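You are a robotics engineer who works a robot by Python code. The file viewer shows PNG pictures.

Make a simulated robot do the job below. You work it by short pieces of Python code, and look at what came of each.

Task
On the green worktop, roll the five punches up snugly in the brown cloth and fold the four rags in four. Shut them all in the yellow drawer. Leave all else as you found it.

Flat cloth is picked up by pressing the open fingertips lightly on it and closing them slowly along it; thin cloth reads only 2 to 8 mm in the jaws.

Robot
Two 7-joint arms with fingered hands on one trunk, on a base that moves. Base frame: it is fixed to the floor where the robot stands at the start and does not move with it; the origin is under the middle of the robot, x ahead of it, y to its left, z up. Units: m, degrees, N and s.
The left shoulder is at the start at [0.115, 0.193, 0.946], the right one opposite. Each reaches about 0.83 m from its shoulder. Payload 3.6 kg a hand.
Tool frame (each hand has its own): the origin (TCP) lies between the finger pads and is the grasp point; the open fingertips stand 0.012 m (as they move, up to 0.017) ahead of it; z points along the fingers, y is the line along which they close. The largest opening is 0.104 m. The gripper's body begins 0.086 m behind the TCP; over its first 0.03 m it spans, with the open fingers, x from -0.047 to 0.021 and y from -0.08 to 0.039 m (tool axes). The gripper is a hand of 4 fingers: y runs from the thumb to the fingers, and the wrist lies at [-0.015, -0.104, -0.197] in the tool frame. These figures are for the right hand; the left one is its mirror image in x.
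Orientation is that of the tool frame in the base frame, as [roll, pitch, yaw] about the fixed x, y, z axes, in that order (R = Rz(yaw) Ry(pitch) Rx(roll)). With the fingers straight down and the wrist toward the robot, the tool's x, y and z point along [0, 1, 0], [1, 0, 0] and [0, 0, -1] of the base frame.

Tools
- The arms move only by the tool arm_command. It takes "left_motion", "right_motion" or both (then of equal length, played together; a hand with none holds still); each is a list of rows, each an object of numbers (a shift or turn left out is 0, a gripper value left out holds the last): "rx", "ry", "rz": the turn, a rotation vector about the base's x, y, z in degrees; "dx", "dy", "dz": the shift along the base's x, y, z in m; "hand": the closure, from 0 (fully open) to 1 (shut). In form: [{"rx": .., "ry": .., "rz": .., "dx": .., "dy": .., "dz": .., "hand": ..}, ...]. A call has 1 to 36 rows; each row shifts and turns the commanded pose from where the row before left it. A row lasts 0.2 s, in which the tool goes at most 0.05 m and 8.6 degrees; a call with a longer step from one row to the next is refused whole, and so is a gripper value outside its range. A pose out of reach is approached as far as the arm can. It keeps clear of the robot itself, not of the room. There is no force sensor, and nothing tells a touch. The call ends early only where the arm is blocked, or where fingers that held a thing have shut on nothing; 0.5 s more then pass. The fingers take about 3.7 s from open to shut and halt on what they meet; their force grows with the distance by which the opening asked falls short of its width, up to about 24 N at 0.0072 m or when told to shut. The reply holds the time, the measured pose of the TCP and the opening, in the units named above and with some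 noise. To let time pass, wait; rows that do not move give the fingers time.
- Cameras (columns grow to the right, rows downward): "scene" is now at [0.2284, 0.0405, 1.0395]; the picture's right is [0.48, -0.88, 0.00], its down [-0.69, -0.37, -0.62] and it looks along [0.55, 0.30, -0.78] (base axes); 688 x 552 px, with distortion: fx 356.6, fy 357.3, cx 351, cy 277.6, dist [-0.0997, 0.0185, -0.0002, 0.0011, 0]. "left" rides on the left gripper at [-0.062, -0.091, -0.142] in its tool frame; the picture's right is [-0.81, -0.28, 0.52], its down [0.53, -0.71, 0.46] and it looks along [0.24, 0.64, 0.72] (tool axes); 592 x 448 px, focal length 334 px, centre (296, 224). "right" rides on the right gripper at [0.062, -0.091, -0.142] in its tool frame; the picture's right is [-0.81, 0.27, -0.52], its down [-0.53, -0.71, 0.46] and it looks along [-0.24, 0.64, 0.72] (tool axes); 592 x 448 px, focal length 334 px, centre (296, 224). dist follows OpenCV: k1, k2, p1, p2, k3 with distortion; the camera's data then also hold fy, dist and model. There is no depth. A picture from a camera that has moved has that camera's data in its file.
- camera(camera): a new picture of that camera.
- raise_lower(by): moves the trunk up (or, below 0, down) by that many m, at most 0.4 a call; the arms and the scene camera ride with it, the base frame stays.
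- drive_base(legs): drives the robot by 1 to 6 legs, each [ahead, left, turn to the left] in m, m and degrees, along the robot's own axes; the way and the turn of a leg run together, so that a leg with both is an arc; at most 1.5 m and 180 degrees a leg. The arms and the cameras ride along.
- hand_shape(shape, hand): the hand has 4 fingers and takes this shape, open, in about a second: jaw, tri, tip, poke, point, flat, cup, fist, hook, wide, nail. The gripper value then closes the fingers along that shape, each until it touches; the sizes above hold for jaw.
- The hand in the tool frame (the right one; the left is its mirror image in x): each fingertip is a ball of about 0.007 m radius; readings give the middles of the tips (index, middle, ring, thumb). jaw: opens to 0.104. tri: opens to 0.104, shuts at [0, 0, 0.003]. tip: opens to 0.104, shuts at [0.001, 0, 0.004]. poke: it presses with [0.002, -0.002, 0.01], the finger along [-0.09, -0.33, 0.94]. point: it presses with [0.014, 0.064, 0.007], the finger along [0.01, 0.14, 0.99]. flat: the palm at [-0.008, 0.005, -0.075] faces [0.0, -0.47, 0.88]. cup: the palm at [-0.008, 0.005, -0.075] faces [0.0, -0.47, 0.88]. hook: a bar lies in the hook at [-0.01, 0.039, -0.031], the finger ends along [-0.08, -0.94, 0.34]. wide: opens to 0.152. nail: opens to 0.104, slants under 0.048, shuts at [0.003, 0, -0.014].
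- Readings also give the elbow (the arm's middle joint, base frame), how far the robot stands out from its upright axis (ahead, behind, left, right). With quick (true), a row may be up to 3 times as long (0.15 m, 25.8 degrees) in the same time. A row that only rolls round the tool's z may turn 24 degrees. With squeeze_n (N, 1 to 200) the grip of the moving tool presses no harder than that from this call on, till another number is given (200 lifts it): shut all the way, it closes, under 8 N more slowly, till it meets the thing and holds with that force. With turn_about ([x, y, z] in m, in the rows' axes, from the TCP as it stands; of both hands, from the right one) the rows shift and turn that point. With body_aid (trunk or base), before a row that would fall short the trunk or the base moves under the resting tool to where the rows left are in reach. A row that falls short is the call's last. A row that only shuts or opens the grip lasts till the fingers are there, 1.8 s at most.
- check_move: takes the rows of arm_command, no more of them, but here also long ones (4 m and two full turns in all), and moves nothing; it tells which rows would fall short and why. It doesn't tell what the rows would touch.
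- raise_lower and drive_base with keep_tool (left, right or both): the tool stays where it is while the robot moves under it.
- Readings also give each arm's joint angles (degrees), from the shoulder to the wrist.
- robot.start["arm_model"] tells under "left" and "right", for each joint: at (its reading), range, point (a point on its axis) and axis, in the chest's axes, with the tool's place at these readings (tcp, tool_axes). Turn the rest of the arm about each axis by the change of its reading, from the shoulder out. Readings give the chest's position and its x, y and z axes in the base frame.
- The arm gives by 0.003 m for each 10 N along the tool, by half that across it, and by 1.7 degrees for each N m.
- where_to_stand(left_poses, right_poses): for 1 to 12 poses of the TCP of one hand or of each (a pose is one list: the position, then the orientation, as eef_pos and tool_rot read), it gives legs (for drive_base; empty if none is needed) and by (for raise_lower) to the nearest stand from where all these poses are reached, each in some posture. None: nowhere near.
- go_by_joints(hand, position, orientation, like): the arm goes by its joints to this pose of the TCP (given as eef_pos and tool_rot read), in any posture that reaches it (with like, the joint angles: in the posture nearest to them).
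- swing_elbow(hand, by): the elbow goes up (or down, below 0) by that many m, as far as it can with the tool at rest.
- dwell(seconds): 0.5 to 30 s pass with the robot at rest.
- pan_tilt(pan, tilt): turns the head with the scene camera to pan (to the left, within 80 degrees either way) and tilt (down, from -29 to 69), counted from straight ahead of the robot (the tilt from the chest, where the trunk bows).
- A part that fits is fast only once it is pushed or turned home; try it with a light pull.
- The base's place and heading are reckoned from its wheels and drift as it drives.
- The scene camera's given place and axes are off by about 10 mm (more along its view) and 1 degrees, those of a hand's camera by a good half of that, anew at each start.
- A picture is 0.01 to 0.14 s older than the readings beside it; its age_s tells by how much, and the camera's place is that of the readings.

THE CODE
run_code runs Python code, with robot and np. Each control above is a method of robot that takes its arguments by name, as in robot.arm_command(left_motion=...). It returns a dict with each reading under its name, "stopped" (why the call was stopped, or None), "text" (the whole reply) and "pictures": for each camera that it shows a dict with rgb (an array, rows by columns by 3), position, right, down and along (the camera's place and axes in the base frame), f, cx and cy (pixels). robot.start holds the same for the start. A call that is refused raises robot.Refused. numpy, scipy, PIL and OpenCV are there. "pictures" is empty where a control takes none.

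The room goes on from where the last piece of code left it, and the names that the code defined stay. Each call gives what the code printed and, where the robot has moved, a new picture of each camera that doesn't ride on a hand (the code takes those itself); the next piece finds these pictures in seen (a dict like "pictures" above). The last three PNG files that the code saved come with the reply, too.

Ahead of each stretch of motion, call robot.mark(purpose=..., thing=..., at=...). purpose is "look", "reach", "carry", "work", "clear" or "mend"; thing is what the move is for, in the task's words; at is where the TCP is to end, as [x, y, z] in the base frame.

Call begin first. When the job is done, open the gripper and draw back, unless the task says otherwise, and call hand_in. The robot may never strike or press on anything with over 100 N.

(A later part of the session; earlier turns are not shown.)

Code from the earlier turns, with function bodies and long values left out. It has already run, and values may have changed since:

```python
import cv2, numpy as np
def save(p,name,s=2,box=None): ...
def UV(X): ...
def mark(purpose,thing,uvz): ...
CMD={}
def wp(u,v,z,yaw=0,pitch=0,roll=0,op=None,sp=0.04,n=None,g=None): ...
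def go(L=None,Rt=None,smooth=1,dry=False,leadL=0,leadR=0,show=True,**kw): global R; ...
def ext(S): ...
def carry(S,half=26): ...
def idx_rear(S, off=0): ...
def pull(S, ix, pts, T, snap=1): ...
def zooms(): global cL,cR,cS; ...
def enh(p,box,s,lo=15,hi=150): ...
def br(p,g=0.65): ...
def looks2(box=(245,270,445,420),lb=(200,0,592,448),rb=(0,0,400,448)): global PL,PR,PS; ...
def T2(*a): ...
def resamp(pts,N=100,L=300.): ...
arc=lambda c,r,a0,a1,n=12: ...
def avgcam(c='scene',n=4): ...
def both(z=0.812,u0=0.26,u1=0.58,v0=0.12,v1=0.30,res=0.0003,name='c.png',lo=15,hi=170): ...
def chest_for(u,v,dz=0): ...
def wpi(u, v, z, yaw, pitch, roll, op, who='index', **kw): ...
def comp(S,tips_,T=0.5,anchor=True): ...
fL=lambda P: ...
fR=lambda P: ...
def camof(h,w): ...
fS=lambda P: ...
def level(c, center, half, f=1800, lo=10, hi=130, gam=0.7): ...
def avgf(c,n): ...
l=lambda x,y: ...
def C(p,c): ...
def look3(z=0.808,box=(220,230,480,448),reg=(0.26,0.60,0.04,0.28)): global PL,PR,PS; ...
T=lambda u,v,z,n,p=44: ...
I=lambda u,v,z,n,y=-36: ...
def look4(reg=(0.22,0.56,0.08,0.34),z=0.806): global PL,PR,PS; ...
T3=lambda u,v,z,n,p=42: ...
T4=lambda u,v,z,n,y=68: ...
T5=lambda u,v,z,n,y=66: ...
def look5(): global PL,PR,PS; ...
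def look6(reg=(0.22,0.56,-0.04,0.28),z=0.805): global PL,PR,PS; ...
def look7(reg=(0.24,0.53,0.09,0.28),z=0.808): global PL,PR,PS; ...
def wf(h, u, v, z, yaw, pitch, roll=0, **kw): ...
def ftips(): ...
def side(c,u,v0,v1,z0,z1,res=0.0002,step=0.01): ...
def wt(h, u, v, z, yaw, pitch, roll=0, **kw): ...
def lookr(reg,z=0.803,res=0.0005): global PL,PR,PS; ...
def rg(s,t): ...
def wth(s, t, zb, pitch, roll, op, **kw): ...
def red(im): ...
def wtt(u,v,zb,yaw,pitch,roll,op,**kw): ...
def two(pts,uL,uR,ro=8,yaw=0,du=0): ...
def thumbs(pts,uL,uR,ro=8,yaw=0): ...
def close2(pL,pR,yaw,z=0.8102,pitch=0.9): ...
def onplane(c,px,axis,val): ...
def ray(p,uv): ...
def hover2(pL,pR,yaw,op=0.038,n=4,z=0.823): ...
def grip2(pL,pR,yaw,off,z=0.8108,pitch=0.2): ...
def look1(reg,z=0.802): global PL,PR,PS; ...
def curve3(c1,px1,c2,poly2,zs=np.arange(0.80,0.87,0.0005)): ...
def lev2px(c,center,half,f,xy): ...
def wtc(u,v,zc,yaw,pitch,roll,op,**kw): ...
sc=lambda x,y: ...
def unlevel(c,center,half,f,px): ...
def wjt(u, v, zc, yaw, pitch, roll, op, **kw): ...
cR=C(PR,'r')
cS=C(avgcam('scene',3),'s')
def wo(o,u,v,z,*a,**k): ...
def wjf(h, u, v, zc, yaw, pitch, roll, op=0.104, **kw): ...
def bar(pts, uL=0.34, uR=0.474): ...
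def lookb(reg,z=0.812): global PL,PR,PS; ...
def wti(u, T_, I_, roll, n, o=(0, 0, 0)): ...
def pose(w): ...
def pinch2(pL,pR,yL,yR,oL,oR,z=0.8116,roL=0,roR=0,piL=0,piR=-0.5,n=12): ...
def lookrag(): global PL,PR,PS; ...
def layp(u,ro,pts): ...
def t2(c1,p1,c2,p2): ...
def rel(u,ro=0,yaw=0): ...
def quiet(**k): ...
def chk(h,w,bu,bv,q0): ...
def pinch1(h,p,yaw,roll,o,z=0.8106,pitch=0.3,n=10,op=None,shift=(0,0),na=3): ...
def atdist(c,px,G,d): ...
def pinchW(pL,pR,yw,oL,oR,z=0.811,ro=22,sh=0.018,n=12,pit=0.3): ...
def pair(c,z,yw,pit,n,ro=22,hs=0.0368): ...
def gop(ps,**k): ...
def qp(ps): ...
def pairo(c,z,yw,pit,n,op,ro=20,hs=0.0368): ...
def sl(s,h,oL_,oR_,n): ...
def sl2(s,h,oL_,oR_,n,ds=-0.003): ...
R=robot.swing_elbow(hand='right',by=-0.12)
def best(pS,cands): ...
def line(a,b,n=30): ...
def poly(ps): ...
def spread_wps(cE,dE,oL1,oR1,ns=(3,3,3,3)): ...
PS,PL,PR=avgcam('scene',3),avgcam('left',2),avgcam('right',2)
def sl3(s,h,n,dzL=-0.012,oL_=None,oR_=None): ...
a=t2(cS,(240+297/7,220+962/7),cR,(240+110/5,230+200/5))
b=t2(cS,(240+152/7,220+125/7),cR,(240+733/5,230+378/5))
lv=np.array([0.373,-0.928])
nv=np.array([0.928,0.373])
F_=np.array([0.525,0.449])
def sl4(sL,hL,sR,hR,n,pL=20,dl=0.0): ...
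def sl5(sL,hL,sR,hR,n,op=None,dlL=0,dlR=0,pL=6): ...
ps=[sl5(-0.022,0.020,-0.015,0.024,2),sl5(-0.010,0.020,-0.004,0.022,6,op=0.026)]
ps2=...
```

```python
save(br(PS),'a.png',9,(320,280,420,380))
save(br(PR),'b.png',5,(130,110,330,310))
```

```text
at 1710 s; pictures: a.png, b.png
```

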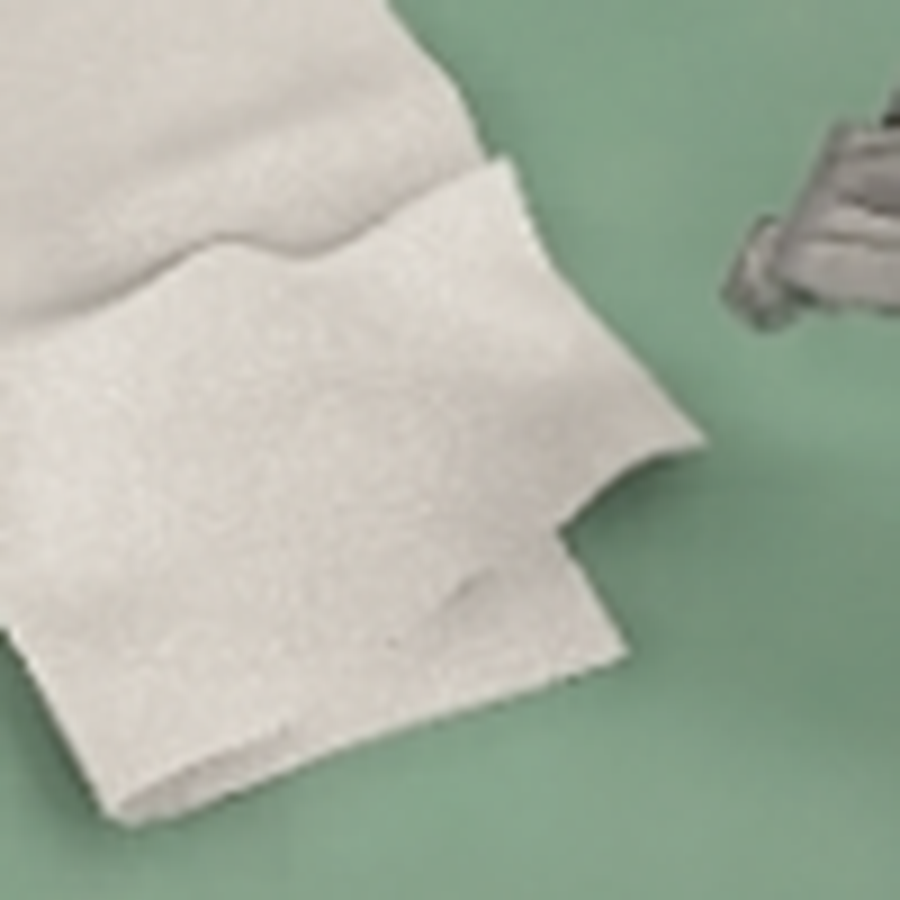

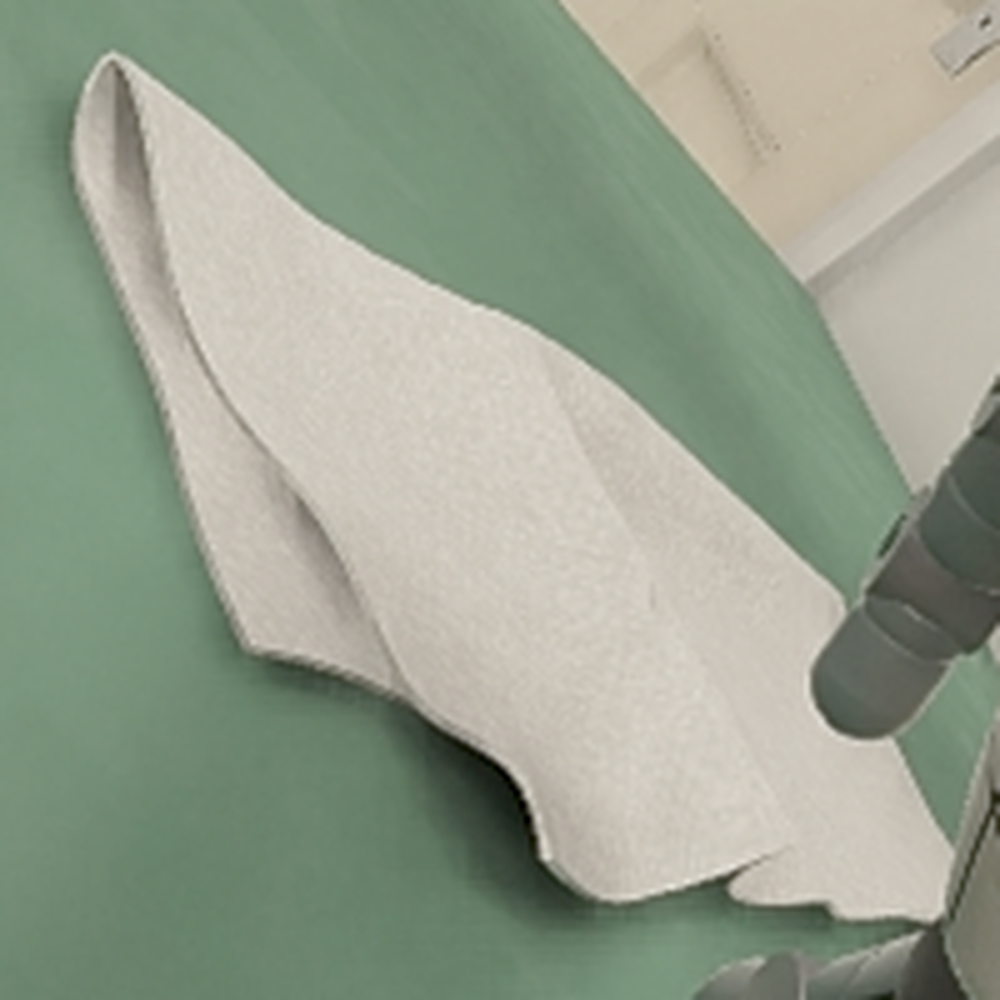

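```python
S_=lambda x,y:(320+x/9,280+y/9);R_=lambda x,y:(130+x/5,110+y/5)
def best2(pS,cands,c):
    r=[(t2(cS,pS,c,q)[1],t2(cS,pS,c,q)[0],np.round(q,1)) for q in cands];r.sort(key=lambda x:x[0]);return r[0]
print('corner',t2(cS,S_(710,441),cR,R_(543,858)),'low',t2(cS,S_(630,655),cR,R_(250,652)),'pleat',t2(cS,S_(505,158),cR,R_(790,848)),'crease',t2(cS,S_(115,815),cR,R_(112,55)))
side=poly([R_(*p) for p in [(543,858),(535,810),(510,765),(460,730),(410,690),(370,610),(320,520),(260,445),(200,350),(160,220),(135,95)]])
top=poly([R_(*p) for p in [(543,858),(575,888),(615,903),(680,890),(730,872),(790,848)]])
for p in [(680,447),(645,456),(605,482),(560,525),(480,572),(440,608),(290,722)]: print('side',p,best2(S_(*p),side,cR))
for p in [(680,410),(640,365),(600,320),(560,272),(530,215)]: print('top',p,best2(S_(*p),top,cR))
```

```text
corner (array([0.629, 0.262, 0.812]), 0.0006) low (array([0.613, 0.222, 0.803]), 0.0008) pleat (array([0.592, 0.325, 0.816]), 0.0) crease (array([0.52 , 0.183, 0.814]), 0.0018)
side (680, 447) (0.0, array([0.623, 0.26 , 0.813]), array([237.2, 273.3]))
side (645, 456) (0.0, array([0.616, 0.258, 0.812]), array([233.4, 265.5]))
side (605, 482) (0.0, array([0.609, 0.255, 0.809]), array([224.4, 257.7]))
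side (560, 525) (0.0, array([0.6  , 0.247, 0.805]), array([211.4, 246.9]))
side (480, 572) (0.0001, array([0.585, 0.237, 0.805]), array([199.5, 223.9]))
side (440, 608) (0.0001, array([0.578, 0.229, 0.805]), array([191.1, 210.4]))
side (290, 722) (0.0001, array([0.55 , 0.204, 0.807]), array([165.6, 165.7]))
top (680, 410) (0.0, array([0.624, 0.271, 0.808]), array([243.5, 286.2]))
top (640, 365) (0.0, array([0.618, 0.284, 0.805]), array([250. , 289.5]))
top (600, 320) (0.0, array([0.61 , 0.295, 0.803]), array([257. , 289.8]))
top (560, 272) (0.0001, array([0.603, 0.306, 0.804]), array([264.7, 288.3]))
top (530, 215) (0.0001, array([0.597, 0.316, 0.809]), array([276.4, 284.2]))
at 1710 s; pictures: none, as the robot has not moved
```

```python
yw=40;hd=np.array([-np.sin(np.radians(yw)),np.cos(np.radians(yw))]);T0=np.array([0.6145,0.2685])
Ls=[wp(0.52,0.42,0.885,-45,8,-5,op=0.04),wp(0.44,0.34,0.89,0,5,15,op=0.046)]
Rs=[wtt(*(T0-0.04*hd),0.822,55,28,8,0.032),wtt(*(T0-0.028*hd),0.8045,yw,27,0,0.032,n=3),wtt(*(T0-0.024*hd),0.8035,yw,27,0,0.032,n=1)]
print(quiet(L=Ls,Rt=Rs))
mark('mend','white rag corner',(*T0,0.815))
go(L=Ls,Rt=Rs,squeeze_n=7);ftips()
PS,PR=avgcam('scene',3),avgcam('right',2);zooms()
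save(br(PS),'a.png',7,(320,270,450,380));save(br(PR),'b.png',2)
```

```text
(True, 'rows 9 in reach\n')
left uvz [0.4399 0.34   0.891 ] ypr [-0.2  5.2 15.1] open 0.0464 tip q [ 68.  39. -63.  96.  31. -54.  62.] elb [0.17 0.01 1.08]
right uvz [0.6183 0.2647 0.8235] ypr [40.2 26.9  0.3] open 0.0325 tip q [ 34.  37. -40.  99.  43. -22.  -7.] elb [ 0.91 -0.1   1.  ]
t 1712.7 base [ 0.5383 -0.2402] -0.0 chest [ 0.5394 -0.2055  1.2499]
 err left [-0.1  0.   1. ] tips z [0.8826 0.926  0.9309 0.8785]
 err right [ 0.6  0.1 -0.6] tips z [0.8232 0.8563 0.8628 0.803 ]
left [[0.4413, 0.3702, 0.8896], [0.4187, 0.3332, 0.933], [0.4015, 0.3285, 0.9379], [0.4396, 0.309, 0.8855]]
right [[0.6029, 0.2816, 0.8302], [0.6407, 0.2523, 0.8633], [0.6571, 0.2568, 0.8698], [0.6303, 0.2489, 0.81]]
at 1713 s; pictures: scene, a.png, b.png
```

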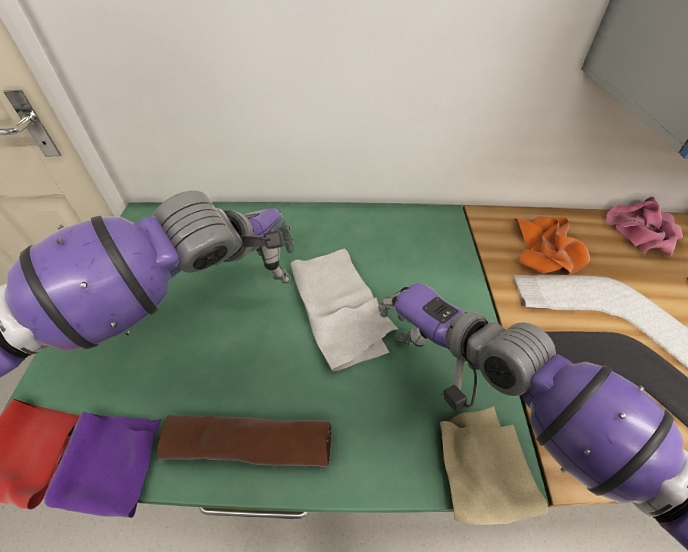

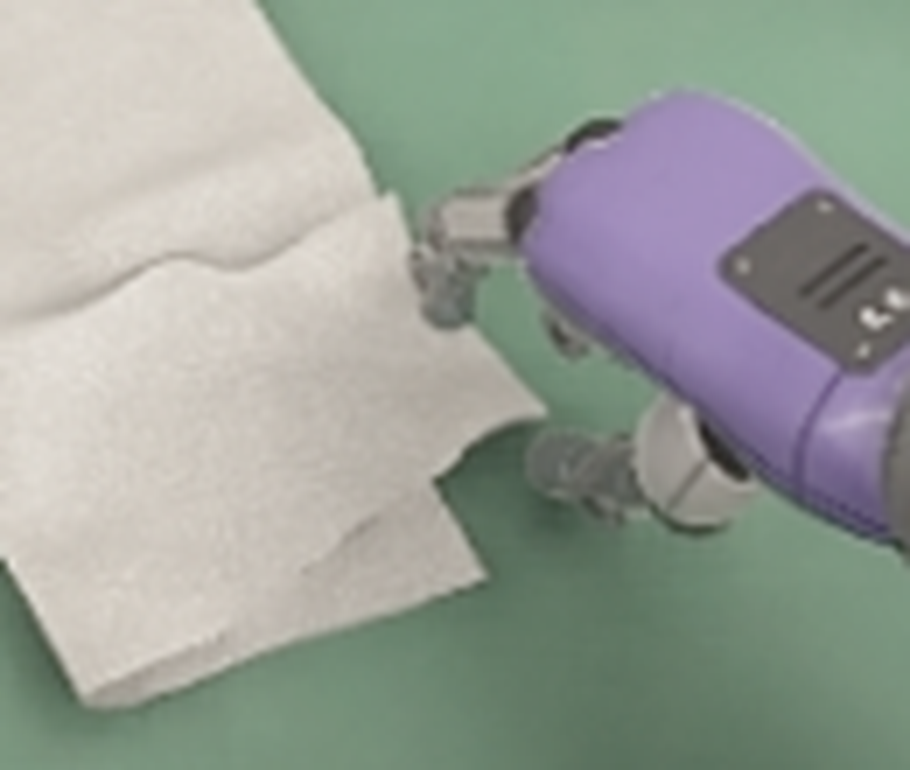

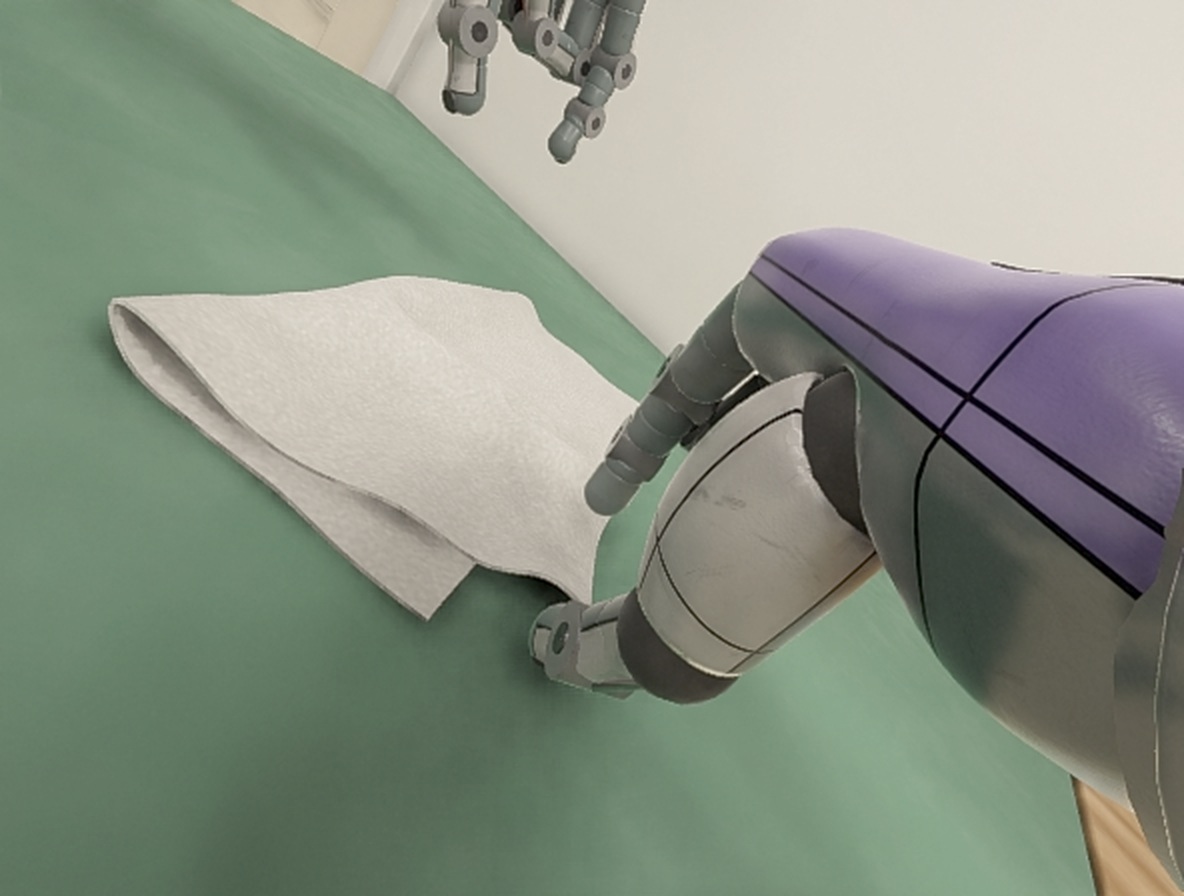

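```python
oT=np.array([0.0004,-0.0012])
go(Rt=[wtt(*(T0+oT-0.018*hd),0.8025,yw,27,0,0.032,n=1),wtt(*(T0+oT),0.8025,yw,27,0,0.030,n=4)],smooth=0,squeeze_n=7);ftips()
PS,PR=avgcam('scene',3),avgcam('right',2);zooms()
save(br(PS),'a.png',7,(320,270,450,380));save(br(PR),'b.png',4,(140,160,400,380))
```

```text
left uvz [0.4401 0.34   0.8909] ypr [-0.3  5.  15. ] open 0.0464 tip q [ 68.  39. -63.  96.  31. -54.  62.] elb [0.17 0.01 1.08]
right uvz [0.6039 0.2813 0.8223] ypr [40.3 26.9  0.3] open 0.0299 tip q [ 37.  34. -41.  96.  43. -23.  -8.] elb [ 0.89 -0.09  0.99]
t 1714.2 base [ 0.5383 -0.2402] -0.0 chest [ 0.5394 -0.2056  1.2499]
 err right [ 0.6  0.2 -0.3] tips z [0.822  0.8551 0.8616 0.8028]
left [[0.4415, 0.3701, 0.8894], [0.419, 0.3333, 0.933], [0.4018, 0.3286, 0.9379], [0.4398, 0.3089, 0.8855]]
right [[0.59, 0.2979, 0.829], [0.6259, 0.2673, 0.8621], [0.6427, 0.2735, 0.8686], [0.6172, 0.2671, 0.8098]]
at 1714 s; pictures: scene, a.png, b.png
```

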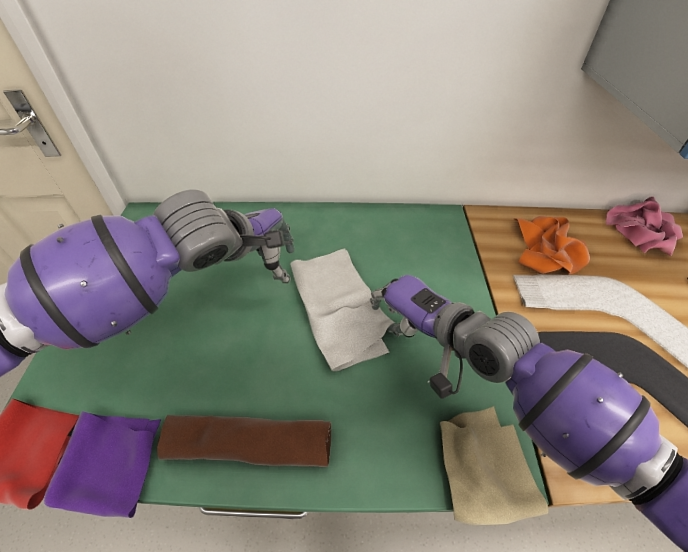

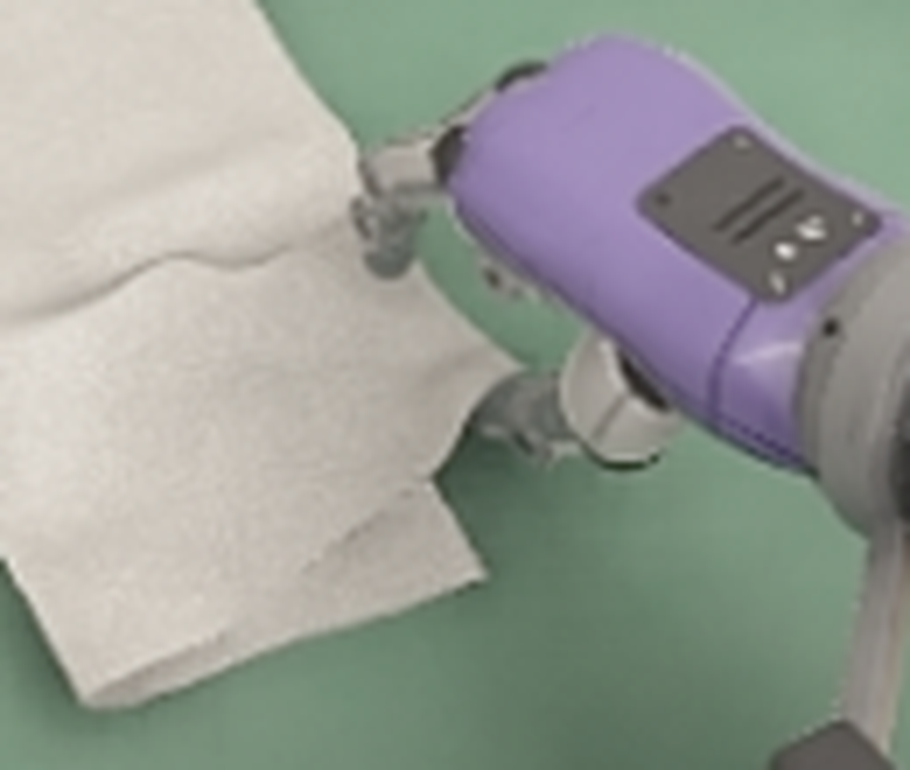

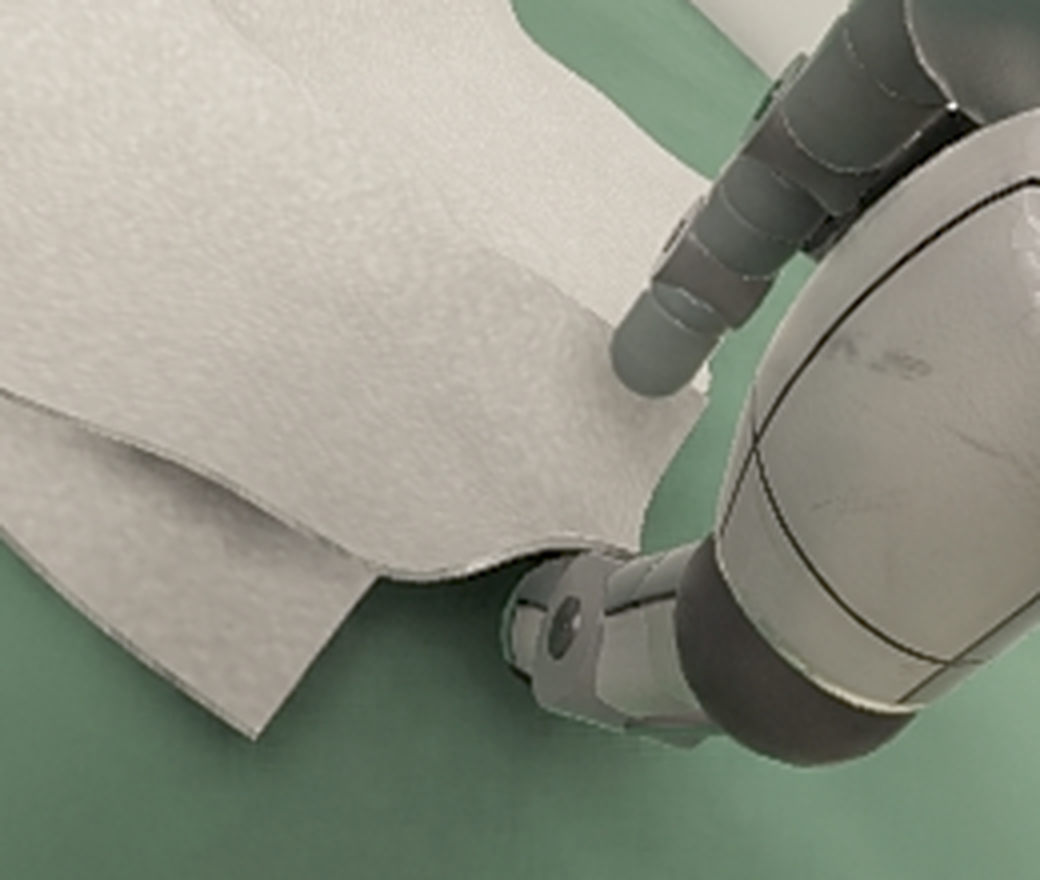

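```python
T1=T0+oT+0.006*hd+np.array([-0.001,0])
try: go(Rt=[wtt(*T1,0.8025,yw,26,0,0.022,n=3),wtt(*T1,0.8035,yw,26,0,0.0,n=7),wtt(*T1,0.8045,yw,26,0,0.0,n=2)],smooth=0,squeeze_n=7)
except RuntimeError as e: print(e)
ftips()
PS,PR=avgcam('scene',1),avgcam('right',1)
PS,PR=avgcam('scene',3),avgcam('right',2);zooms()
save(br(PS),'a.png',7,(320,270,450,380));save(br(PR),'b.png',4,(140,160,400,380))
```

```text
left uvz [0.44   0.34   0.8908] ypr [-0.3  5.  15. ] open 0.0464 tip q [ 68.  39. -63.  96.  31. -54.  62.] elb [0.17 0.01 1.08]
right uvz [0.6071 0.2756 0.8183] ypr [40.  25.9 -0.1] open 0.0064 tip q [ 37.  34. -41.  96.  43. -24.  -8.] elb [ 0.89 -0.09  0.99]
t 1717.1 base [ 0.5383 -0.2402] -0.0 chest [ 0.5394 -0.2055  1.2499]
 err right [0.1 0.  0.6] tips z [0.8115 0.8592 0.8652 0.8064]
left [[0.4414, 0.3701, 0.8893], [0.4189, 0.3333, 0.9329], [0.4017, 0.3286, 0.9378], [0.4397, 0.309, 0.8854]]
right [[0.601, 0.2797, 0.8185], [0.6316, 0.2611, 0.8662], [0.6479, 0.2666, 0.8722], [0.6106, 0.2711, 0.8134]]
at 1717 s; pictures: scene, a.png, b.png
```

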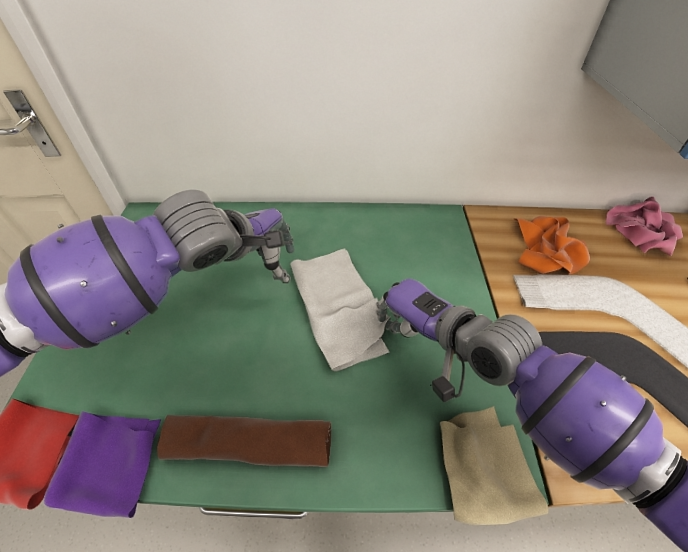

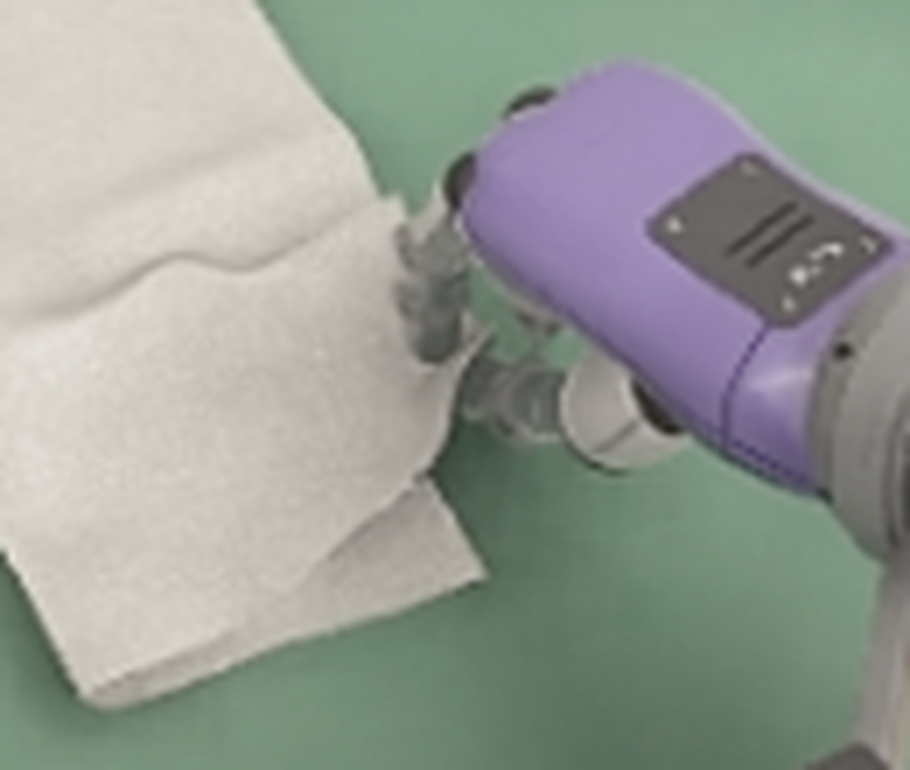

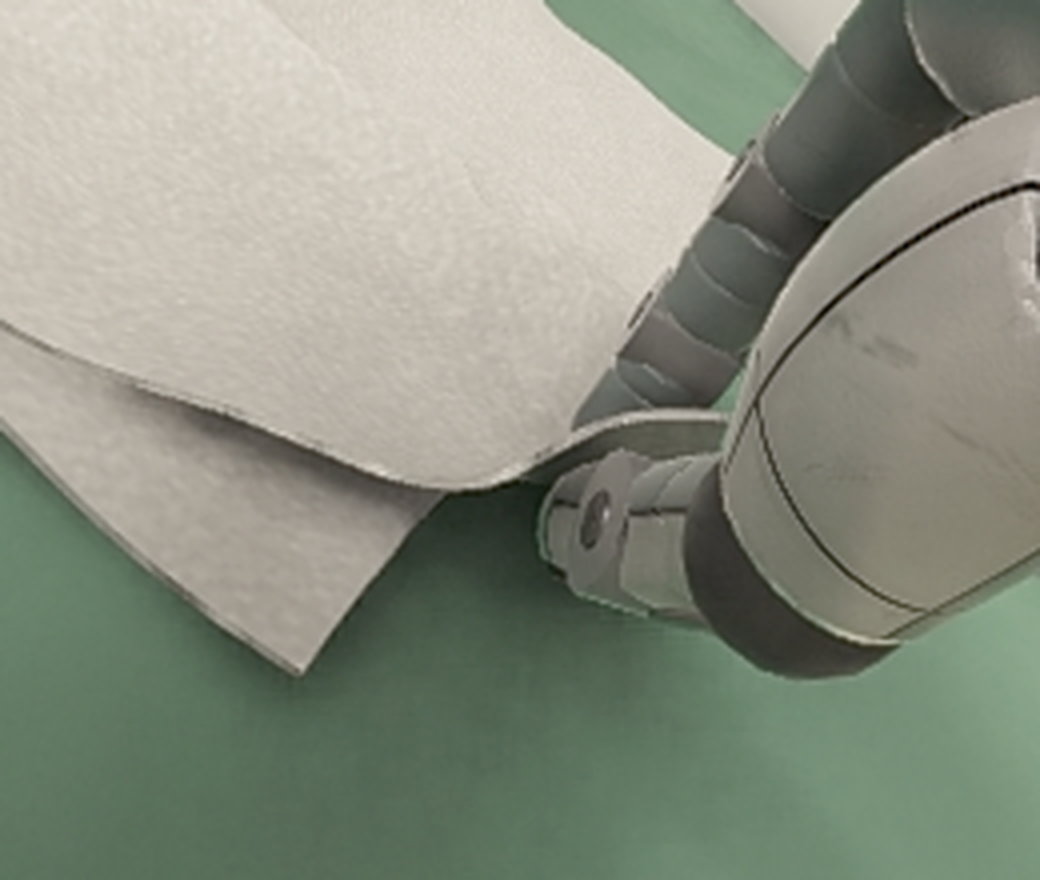

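```python
mark('mend','white rag corner',(0.598,0.231,0.824))
go(Rt=[wp(0.605,0.266,0.834,40,26,0,n=2),wp(0.599,0.243,0.836,42,26,0,n=3),wp(0.598,0.231,0.825,42,26,0,n=3)],squeeze_n=7)
lookr((0.36,0.70,0.14,0.48),res=0.0005)
```

```text
left uvz [0.4399 0.3399 0.8908] ypr [-0.3  5.  15. ] open 0.0464 tip q [ 68.  39. -63.  96.  31. -54.  62.] elb [0.17 0.01 1.08]
right uvz [0.5984 0.2308 0.825 ] ypr [42.  25.9  0.1] open 0.0064 tip q [ 29.  36. -38. 106.  38. -26.  -5.] elb [ 0.9  -0.12  0.99]
t 1719.0 base [ 0.5383 -0.2402] -0.0 chest [ 0.5394 -0.2056  1.2499]
 err right [ 0.4 -0.2  0. ] tips z [0.8182 0.8693 0.8754 0.8131]
at 1719 s; pictures: scene, a.png, b.png, c.png
```

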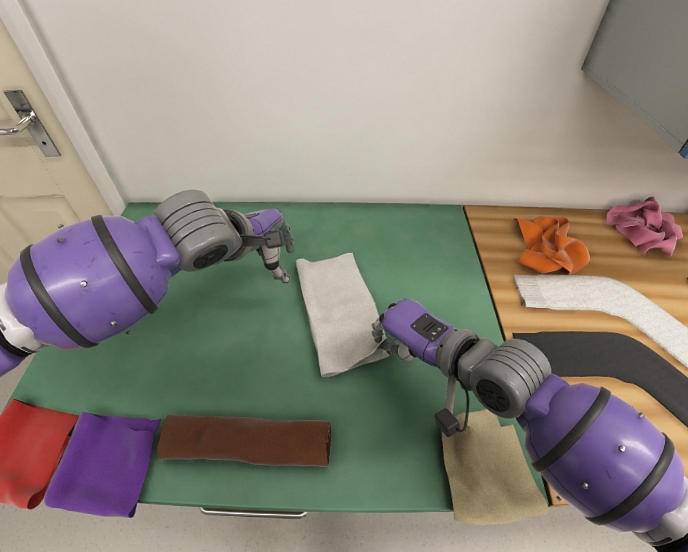

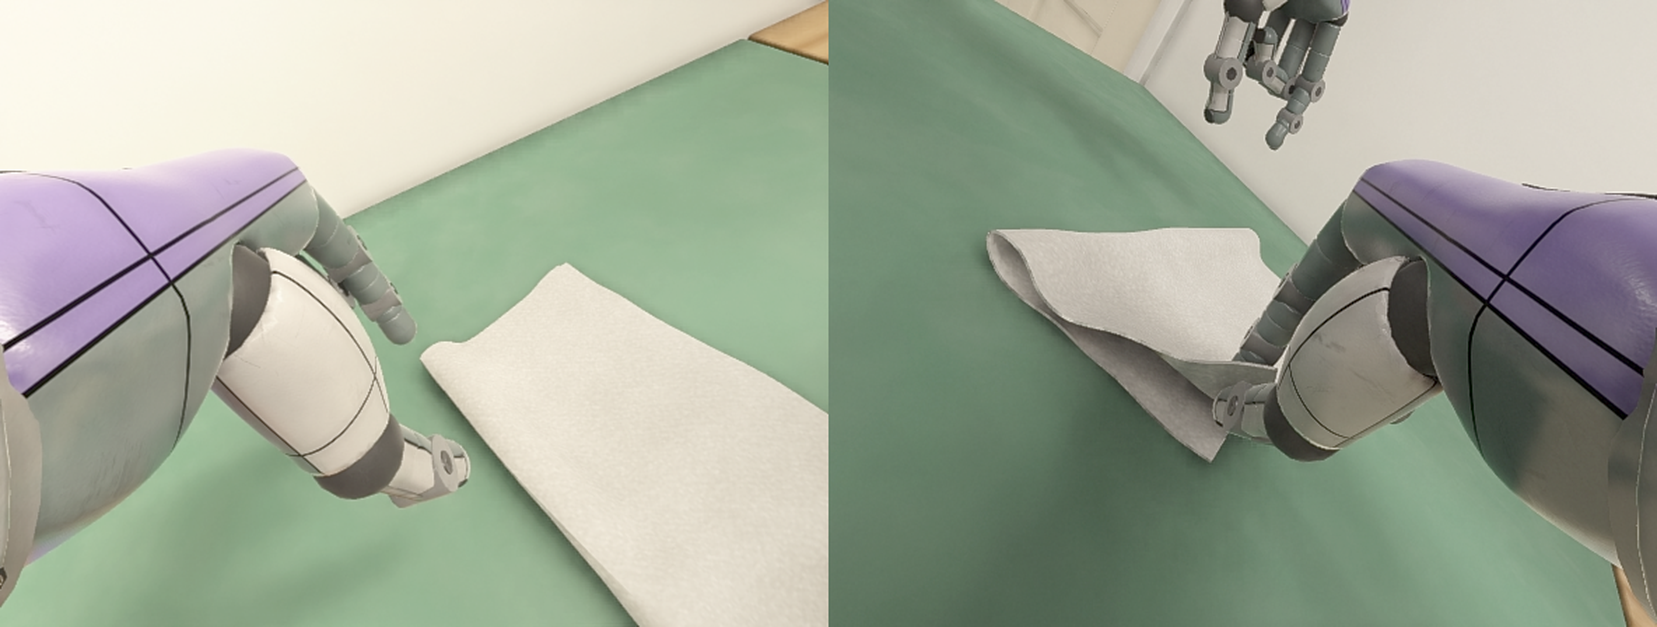

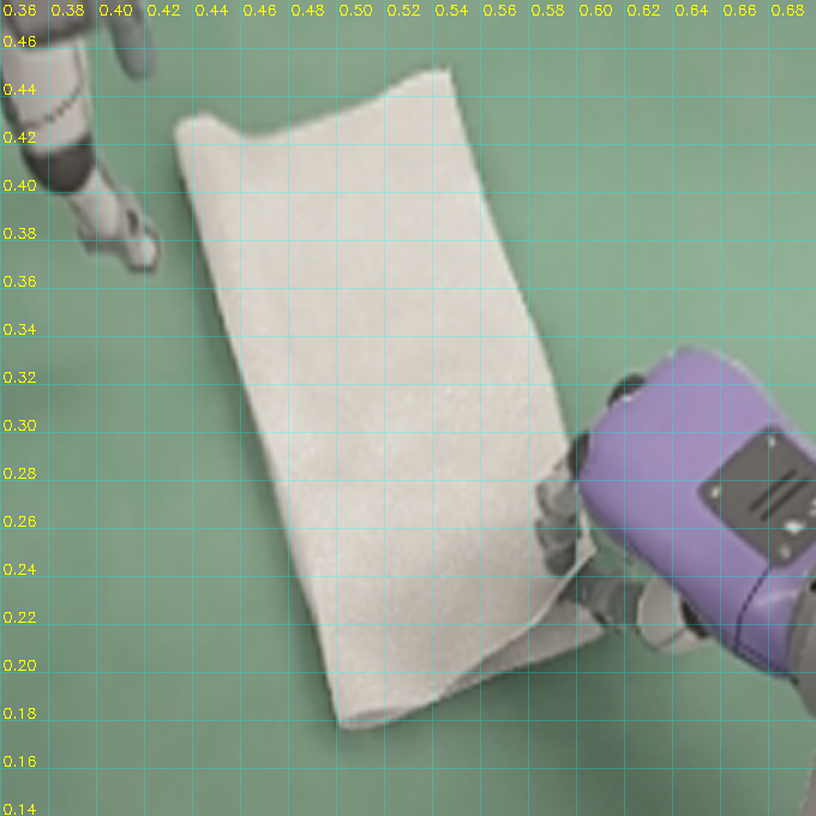

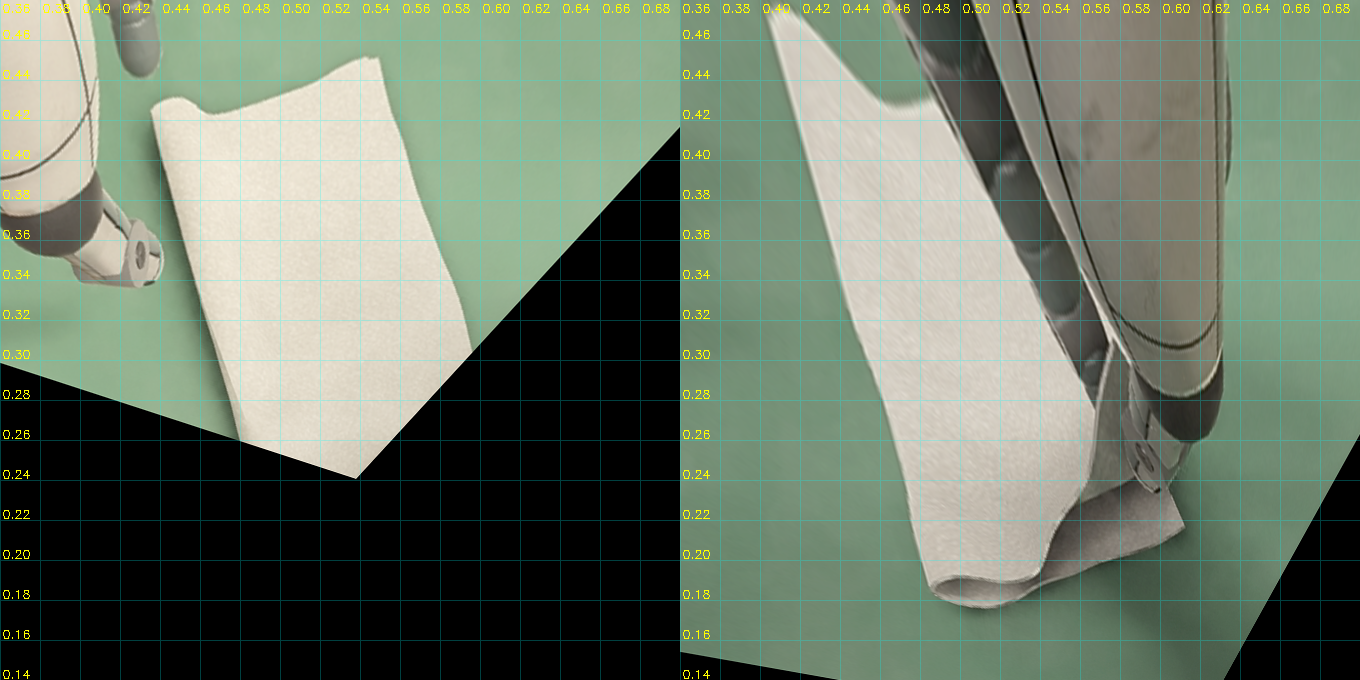

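```python
mark('clear','white rag corner',(0.615,0.215,0.85))
I0=np.array([0.5935,0.2335])
try: go(Rt=[wpi(*I0,0.820,42,14,0,0.022,n=6)],smooth=0,squeeze_n=7,show=False)
except RuntimeError as e: print(e)
Rs=[wpi(0.604,0.222,0.821,42,13,0,0.026,n=2),wp(0.624,0.212,0.85,36,10,-6,op=0.034,n=2),wp(0.60,0.27,0.865,24,4,-16,op=0.046,n=3),wp(0.563,0.329,0.84,15.5,0.3,-22,op=0.046,n=3)]
Ls=[wp(0.44,0.34,0.89,0,5,15,n=4),wp(0.47,0.315,0.868,10,2,20,n=3),wp(0.488,0.305,0.842,15.5,0.3,22,n=3)]
print(quiet(L=Ls,Rt=Rs))
mark('reach','white rag',(0.525,0.317,0.84))
go(L=Ls,Rt=Rs,squeeze_n=7);ftips()
lookr((0.36,0.70,0.14,0.48),res=0.0005)
```

```text
(True, 'rows 10 in reach\n')
left uvz [0.4881 0.3048 0.8426] ypr [15.2  0.5 22.2] open 0.0464 tip q [ 58.  31. -62.  98.  15. -62.  85.] elb [ 0.21 -0.    1.03]
right uvz [0.5632 0.3289 0.8395] ypr [ 15.6   0.1 -22. ] open 0.0449 tip q [ 52.  16. -33.  80.  39. -58.  18.] elb [ 0.8  -0.01  0.99]
t 1723.4 base [ 0.5382 -0.2403] -0.0 chest [ 0.5394 -0.2057  1.2497]
 err left [ 0.1 -0.2  0.6] tips z [0.8319 0.8751 0.8782 0.8329]
 err right [ 0.2 -0.1 -0.5] tips z [0.8289 0.8735 0.874  0.8302]
left [[0.482, 0.3342, 0.8389], [0.4636, 0.2946, 0.8821], [0.4477, 0.2858, 0.8852], [0.4968, 0.2759, 0.8399]]
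right [[0.5535, 0.3574, 0.8359], [0.5882, 0.3324, 0.8805], [0.607, 0.3335, 0.881], [0.5705, 0.2989, 0.8372]]
at 1723 s; pictures: scene, a.png, b.png, c.png
```

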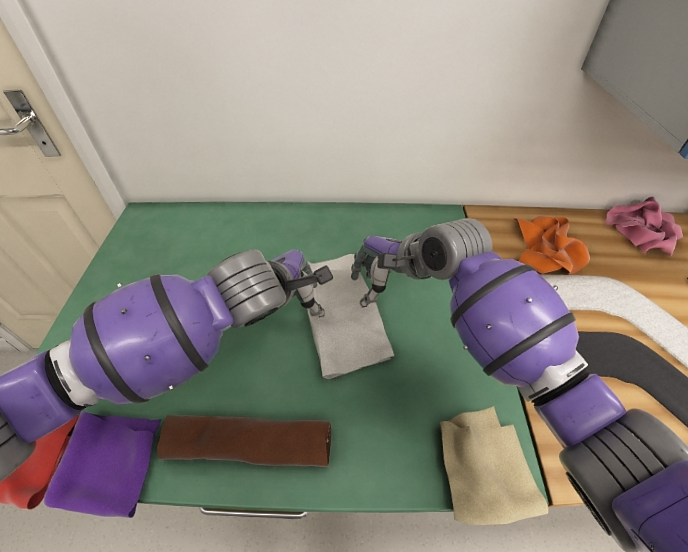

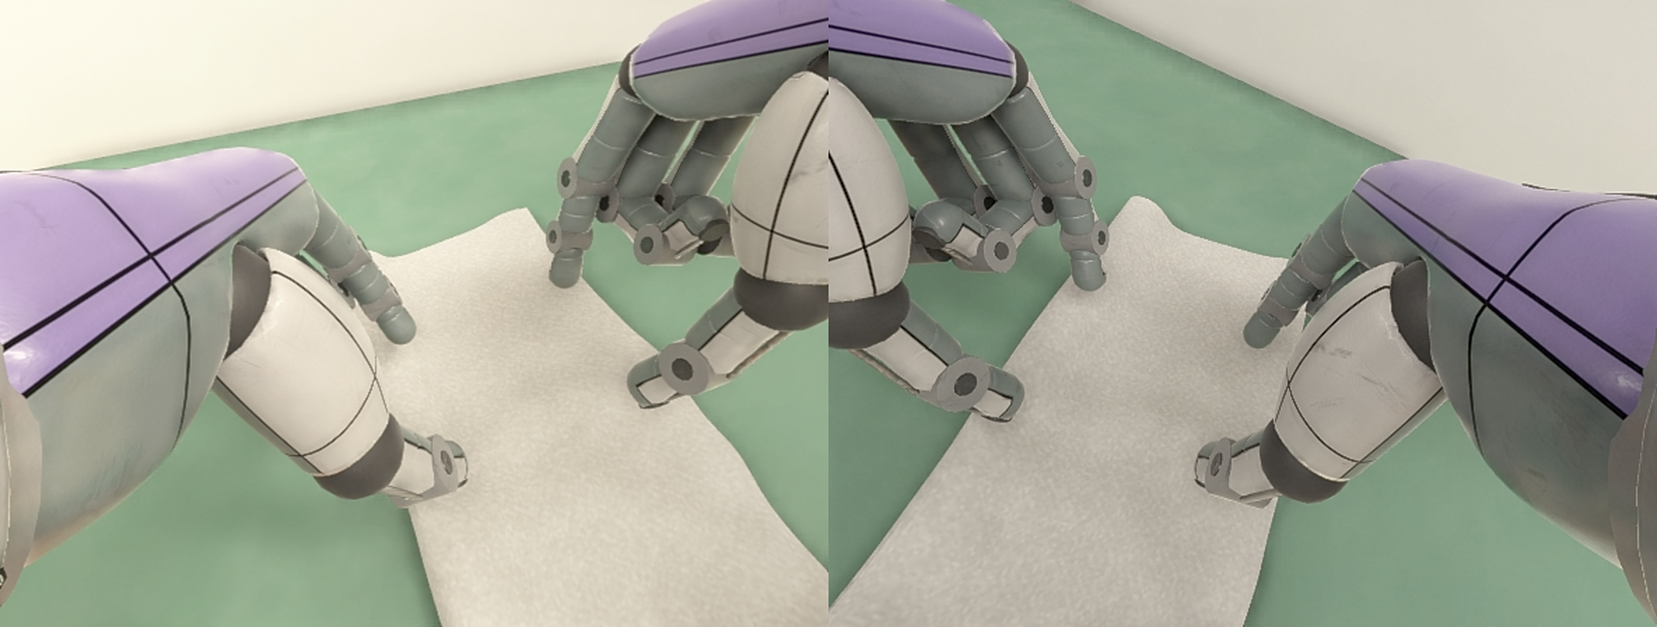

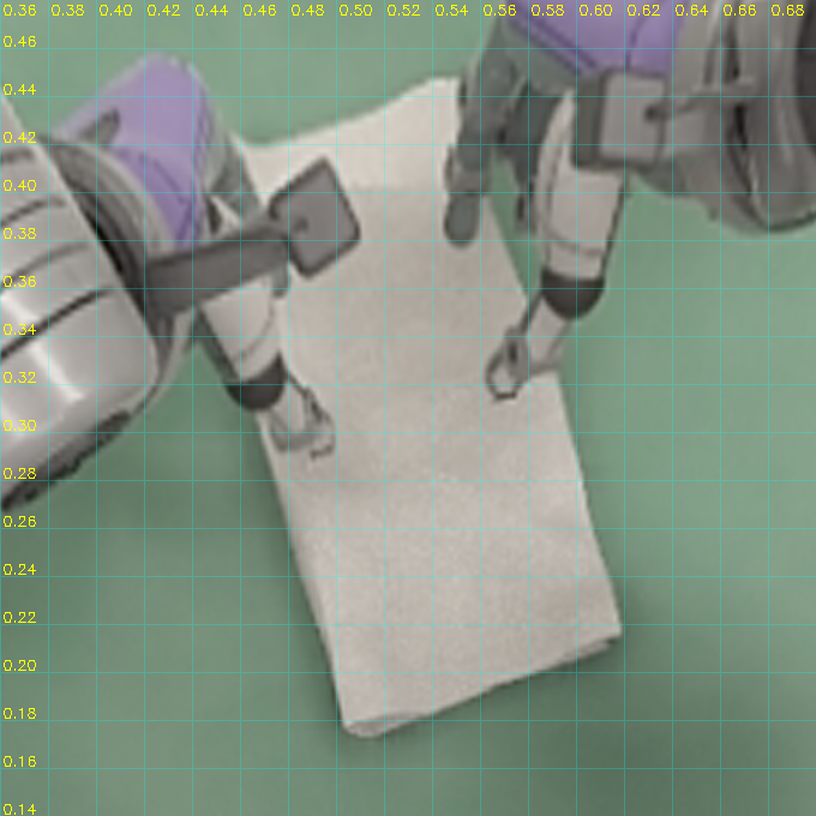

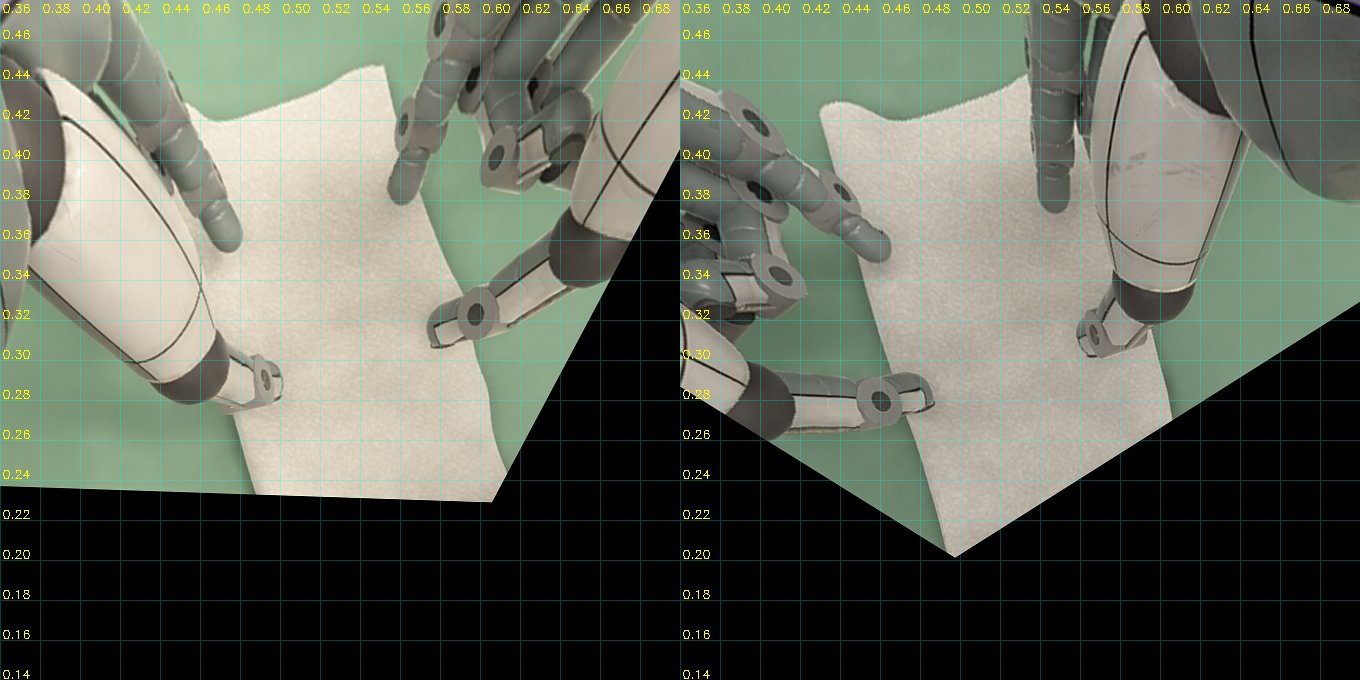

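```python
yw=15.6;pL=np.array([0.4915,0.298]);pR=np.array([0.569,0.3245]);oL=np.array([0.0001,-0.0002,0.0006]);oR=np.array([0.0002,-0.0001,-0.0005])
mark('reach','white rag',(0.53,0.311,0.811))
pinchW(pL,pR,yw,oL,oR,z=0.8108)
a,b=UV(CMD['left'][0]),UV(CMD['right'][0]);cc=(a+b)[:2]/2;hs2=np.linalg.norm((a-b)[:2])/2;print(cc,hs2,np.degrees(np.arctan2(*(b-a)[1::-1])))
mark('work','white rag',(*cc,0.89))
go(L=[wp(*a[:2],0.835,yw,3,22,n=3),wp(*a[:2],0.89,yw,12,22,n=3)],Rt=[wp(*b[:2],0.835,yw,3,-22,n=3),wp(*b[:2],0.89,yw,12,-22,n=3)],squeeze_n=7)
lookr((0.36,0.70,0.14,0.48),res=0.0005);save(br(PS),'b.png',5,(270,200,430,380))
```

```text
left [[0.4858, 0.3273, 0.8094], [0.4672, 0.2879, 0.8525], [0.4512, 0.2791, 0.8556], [0.5005, 0.269, 0.8105]]
right [[0.559, 0.3533, 0.8099], [0.5938, 0.3283, 0.8544], [0.6125, 0.3293, 0.8549], [0.5755, 0.2962, 0.8094]]
left uvz [0.4876 0.3155 0.8119] ypr [15.2  0.5 22.2] open 0.0122 tip q [ 57.  29. -62.  91.  14. -56.  84.] elb [ 0.22 -0.01  1.02]
right uvz [0.5635 0.342  0.8124] ypr [ 15.6   0.2 -21.9] open 0.0119 tip q [ 53.  14. -33.  72.  41. -53.  13.] elb [ 0.79 -0.    1.  ]
t 1727.8 base [ 0.5383 -0.2402] -0.0 chest [ 0.5395 -0.2056  1.2497]
 err left [ 1.1 -0.1  1. ] tips z [0.8039 0.8557 0.8569 0.8041]
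 err right [-0.4  0.   0.4] tips z [0.8041 0.8564 0.8567 0.8034]
left [[0.4871, 0.3239, 0.8109], [0.459, 0.3039, 0.8627], [0.4426, 0.299, 0.8639], [0.4905, 0.3083, 0.8111]]
right [[0.5601, 0.3492, 0.8111], [0.592, 0.3479, 0.8634], [0.6108, 0.3496, 0.8637], [0.5641, 0.3323, 0.8104]]
[0.5253 0.3287] 0.04088924063858371 18.833752912658795
left uvz [0.4866 0.3155 0.8909] ypr [15.3 11.8 22.1] open 0.0093 tip q [ 58.  32. -60. 106.   4. -66.  87.] elb [ 0.2  -0.01  1.03]
right uvz [0.5643 0.3423 0.8897] ypr [ 15.4  12.  -21.8] open 0.0125 tip q [ 49.  18. -30.  90.  37. -53.  18.] elb [ 0.81 -0.02  0.99]
t 1729.5 base [ 0.5383 -0.2402] -0.0 chest [ 0.5394 -0.2051  1.2489]
 err left [ 0.  -0.1  0.9] tips z [0.8831 0.9331 0.9341 0.8818]
 err right [ 0.3  0.3 -0.3] tips z [0.883  0.9323 0.9319 0.881 ]
at 1730 s; pictures: scene, a.png, c.png, b.png
```

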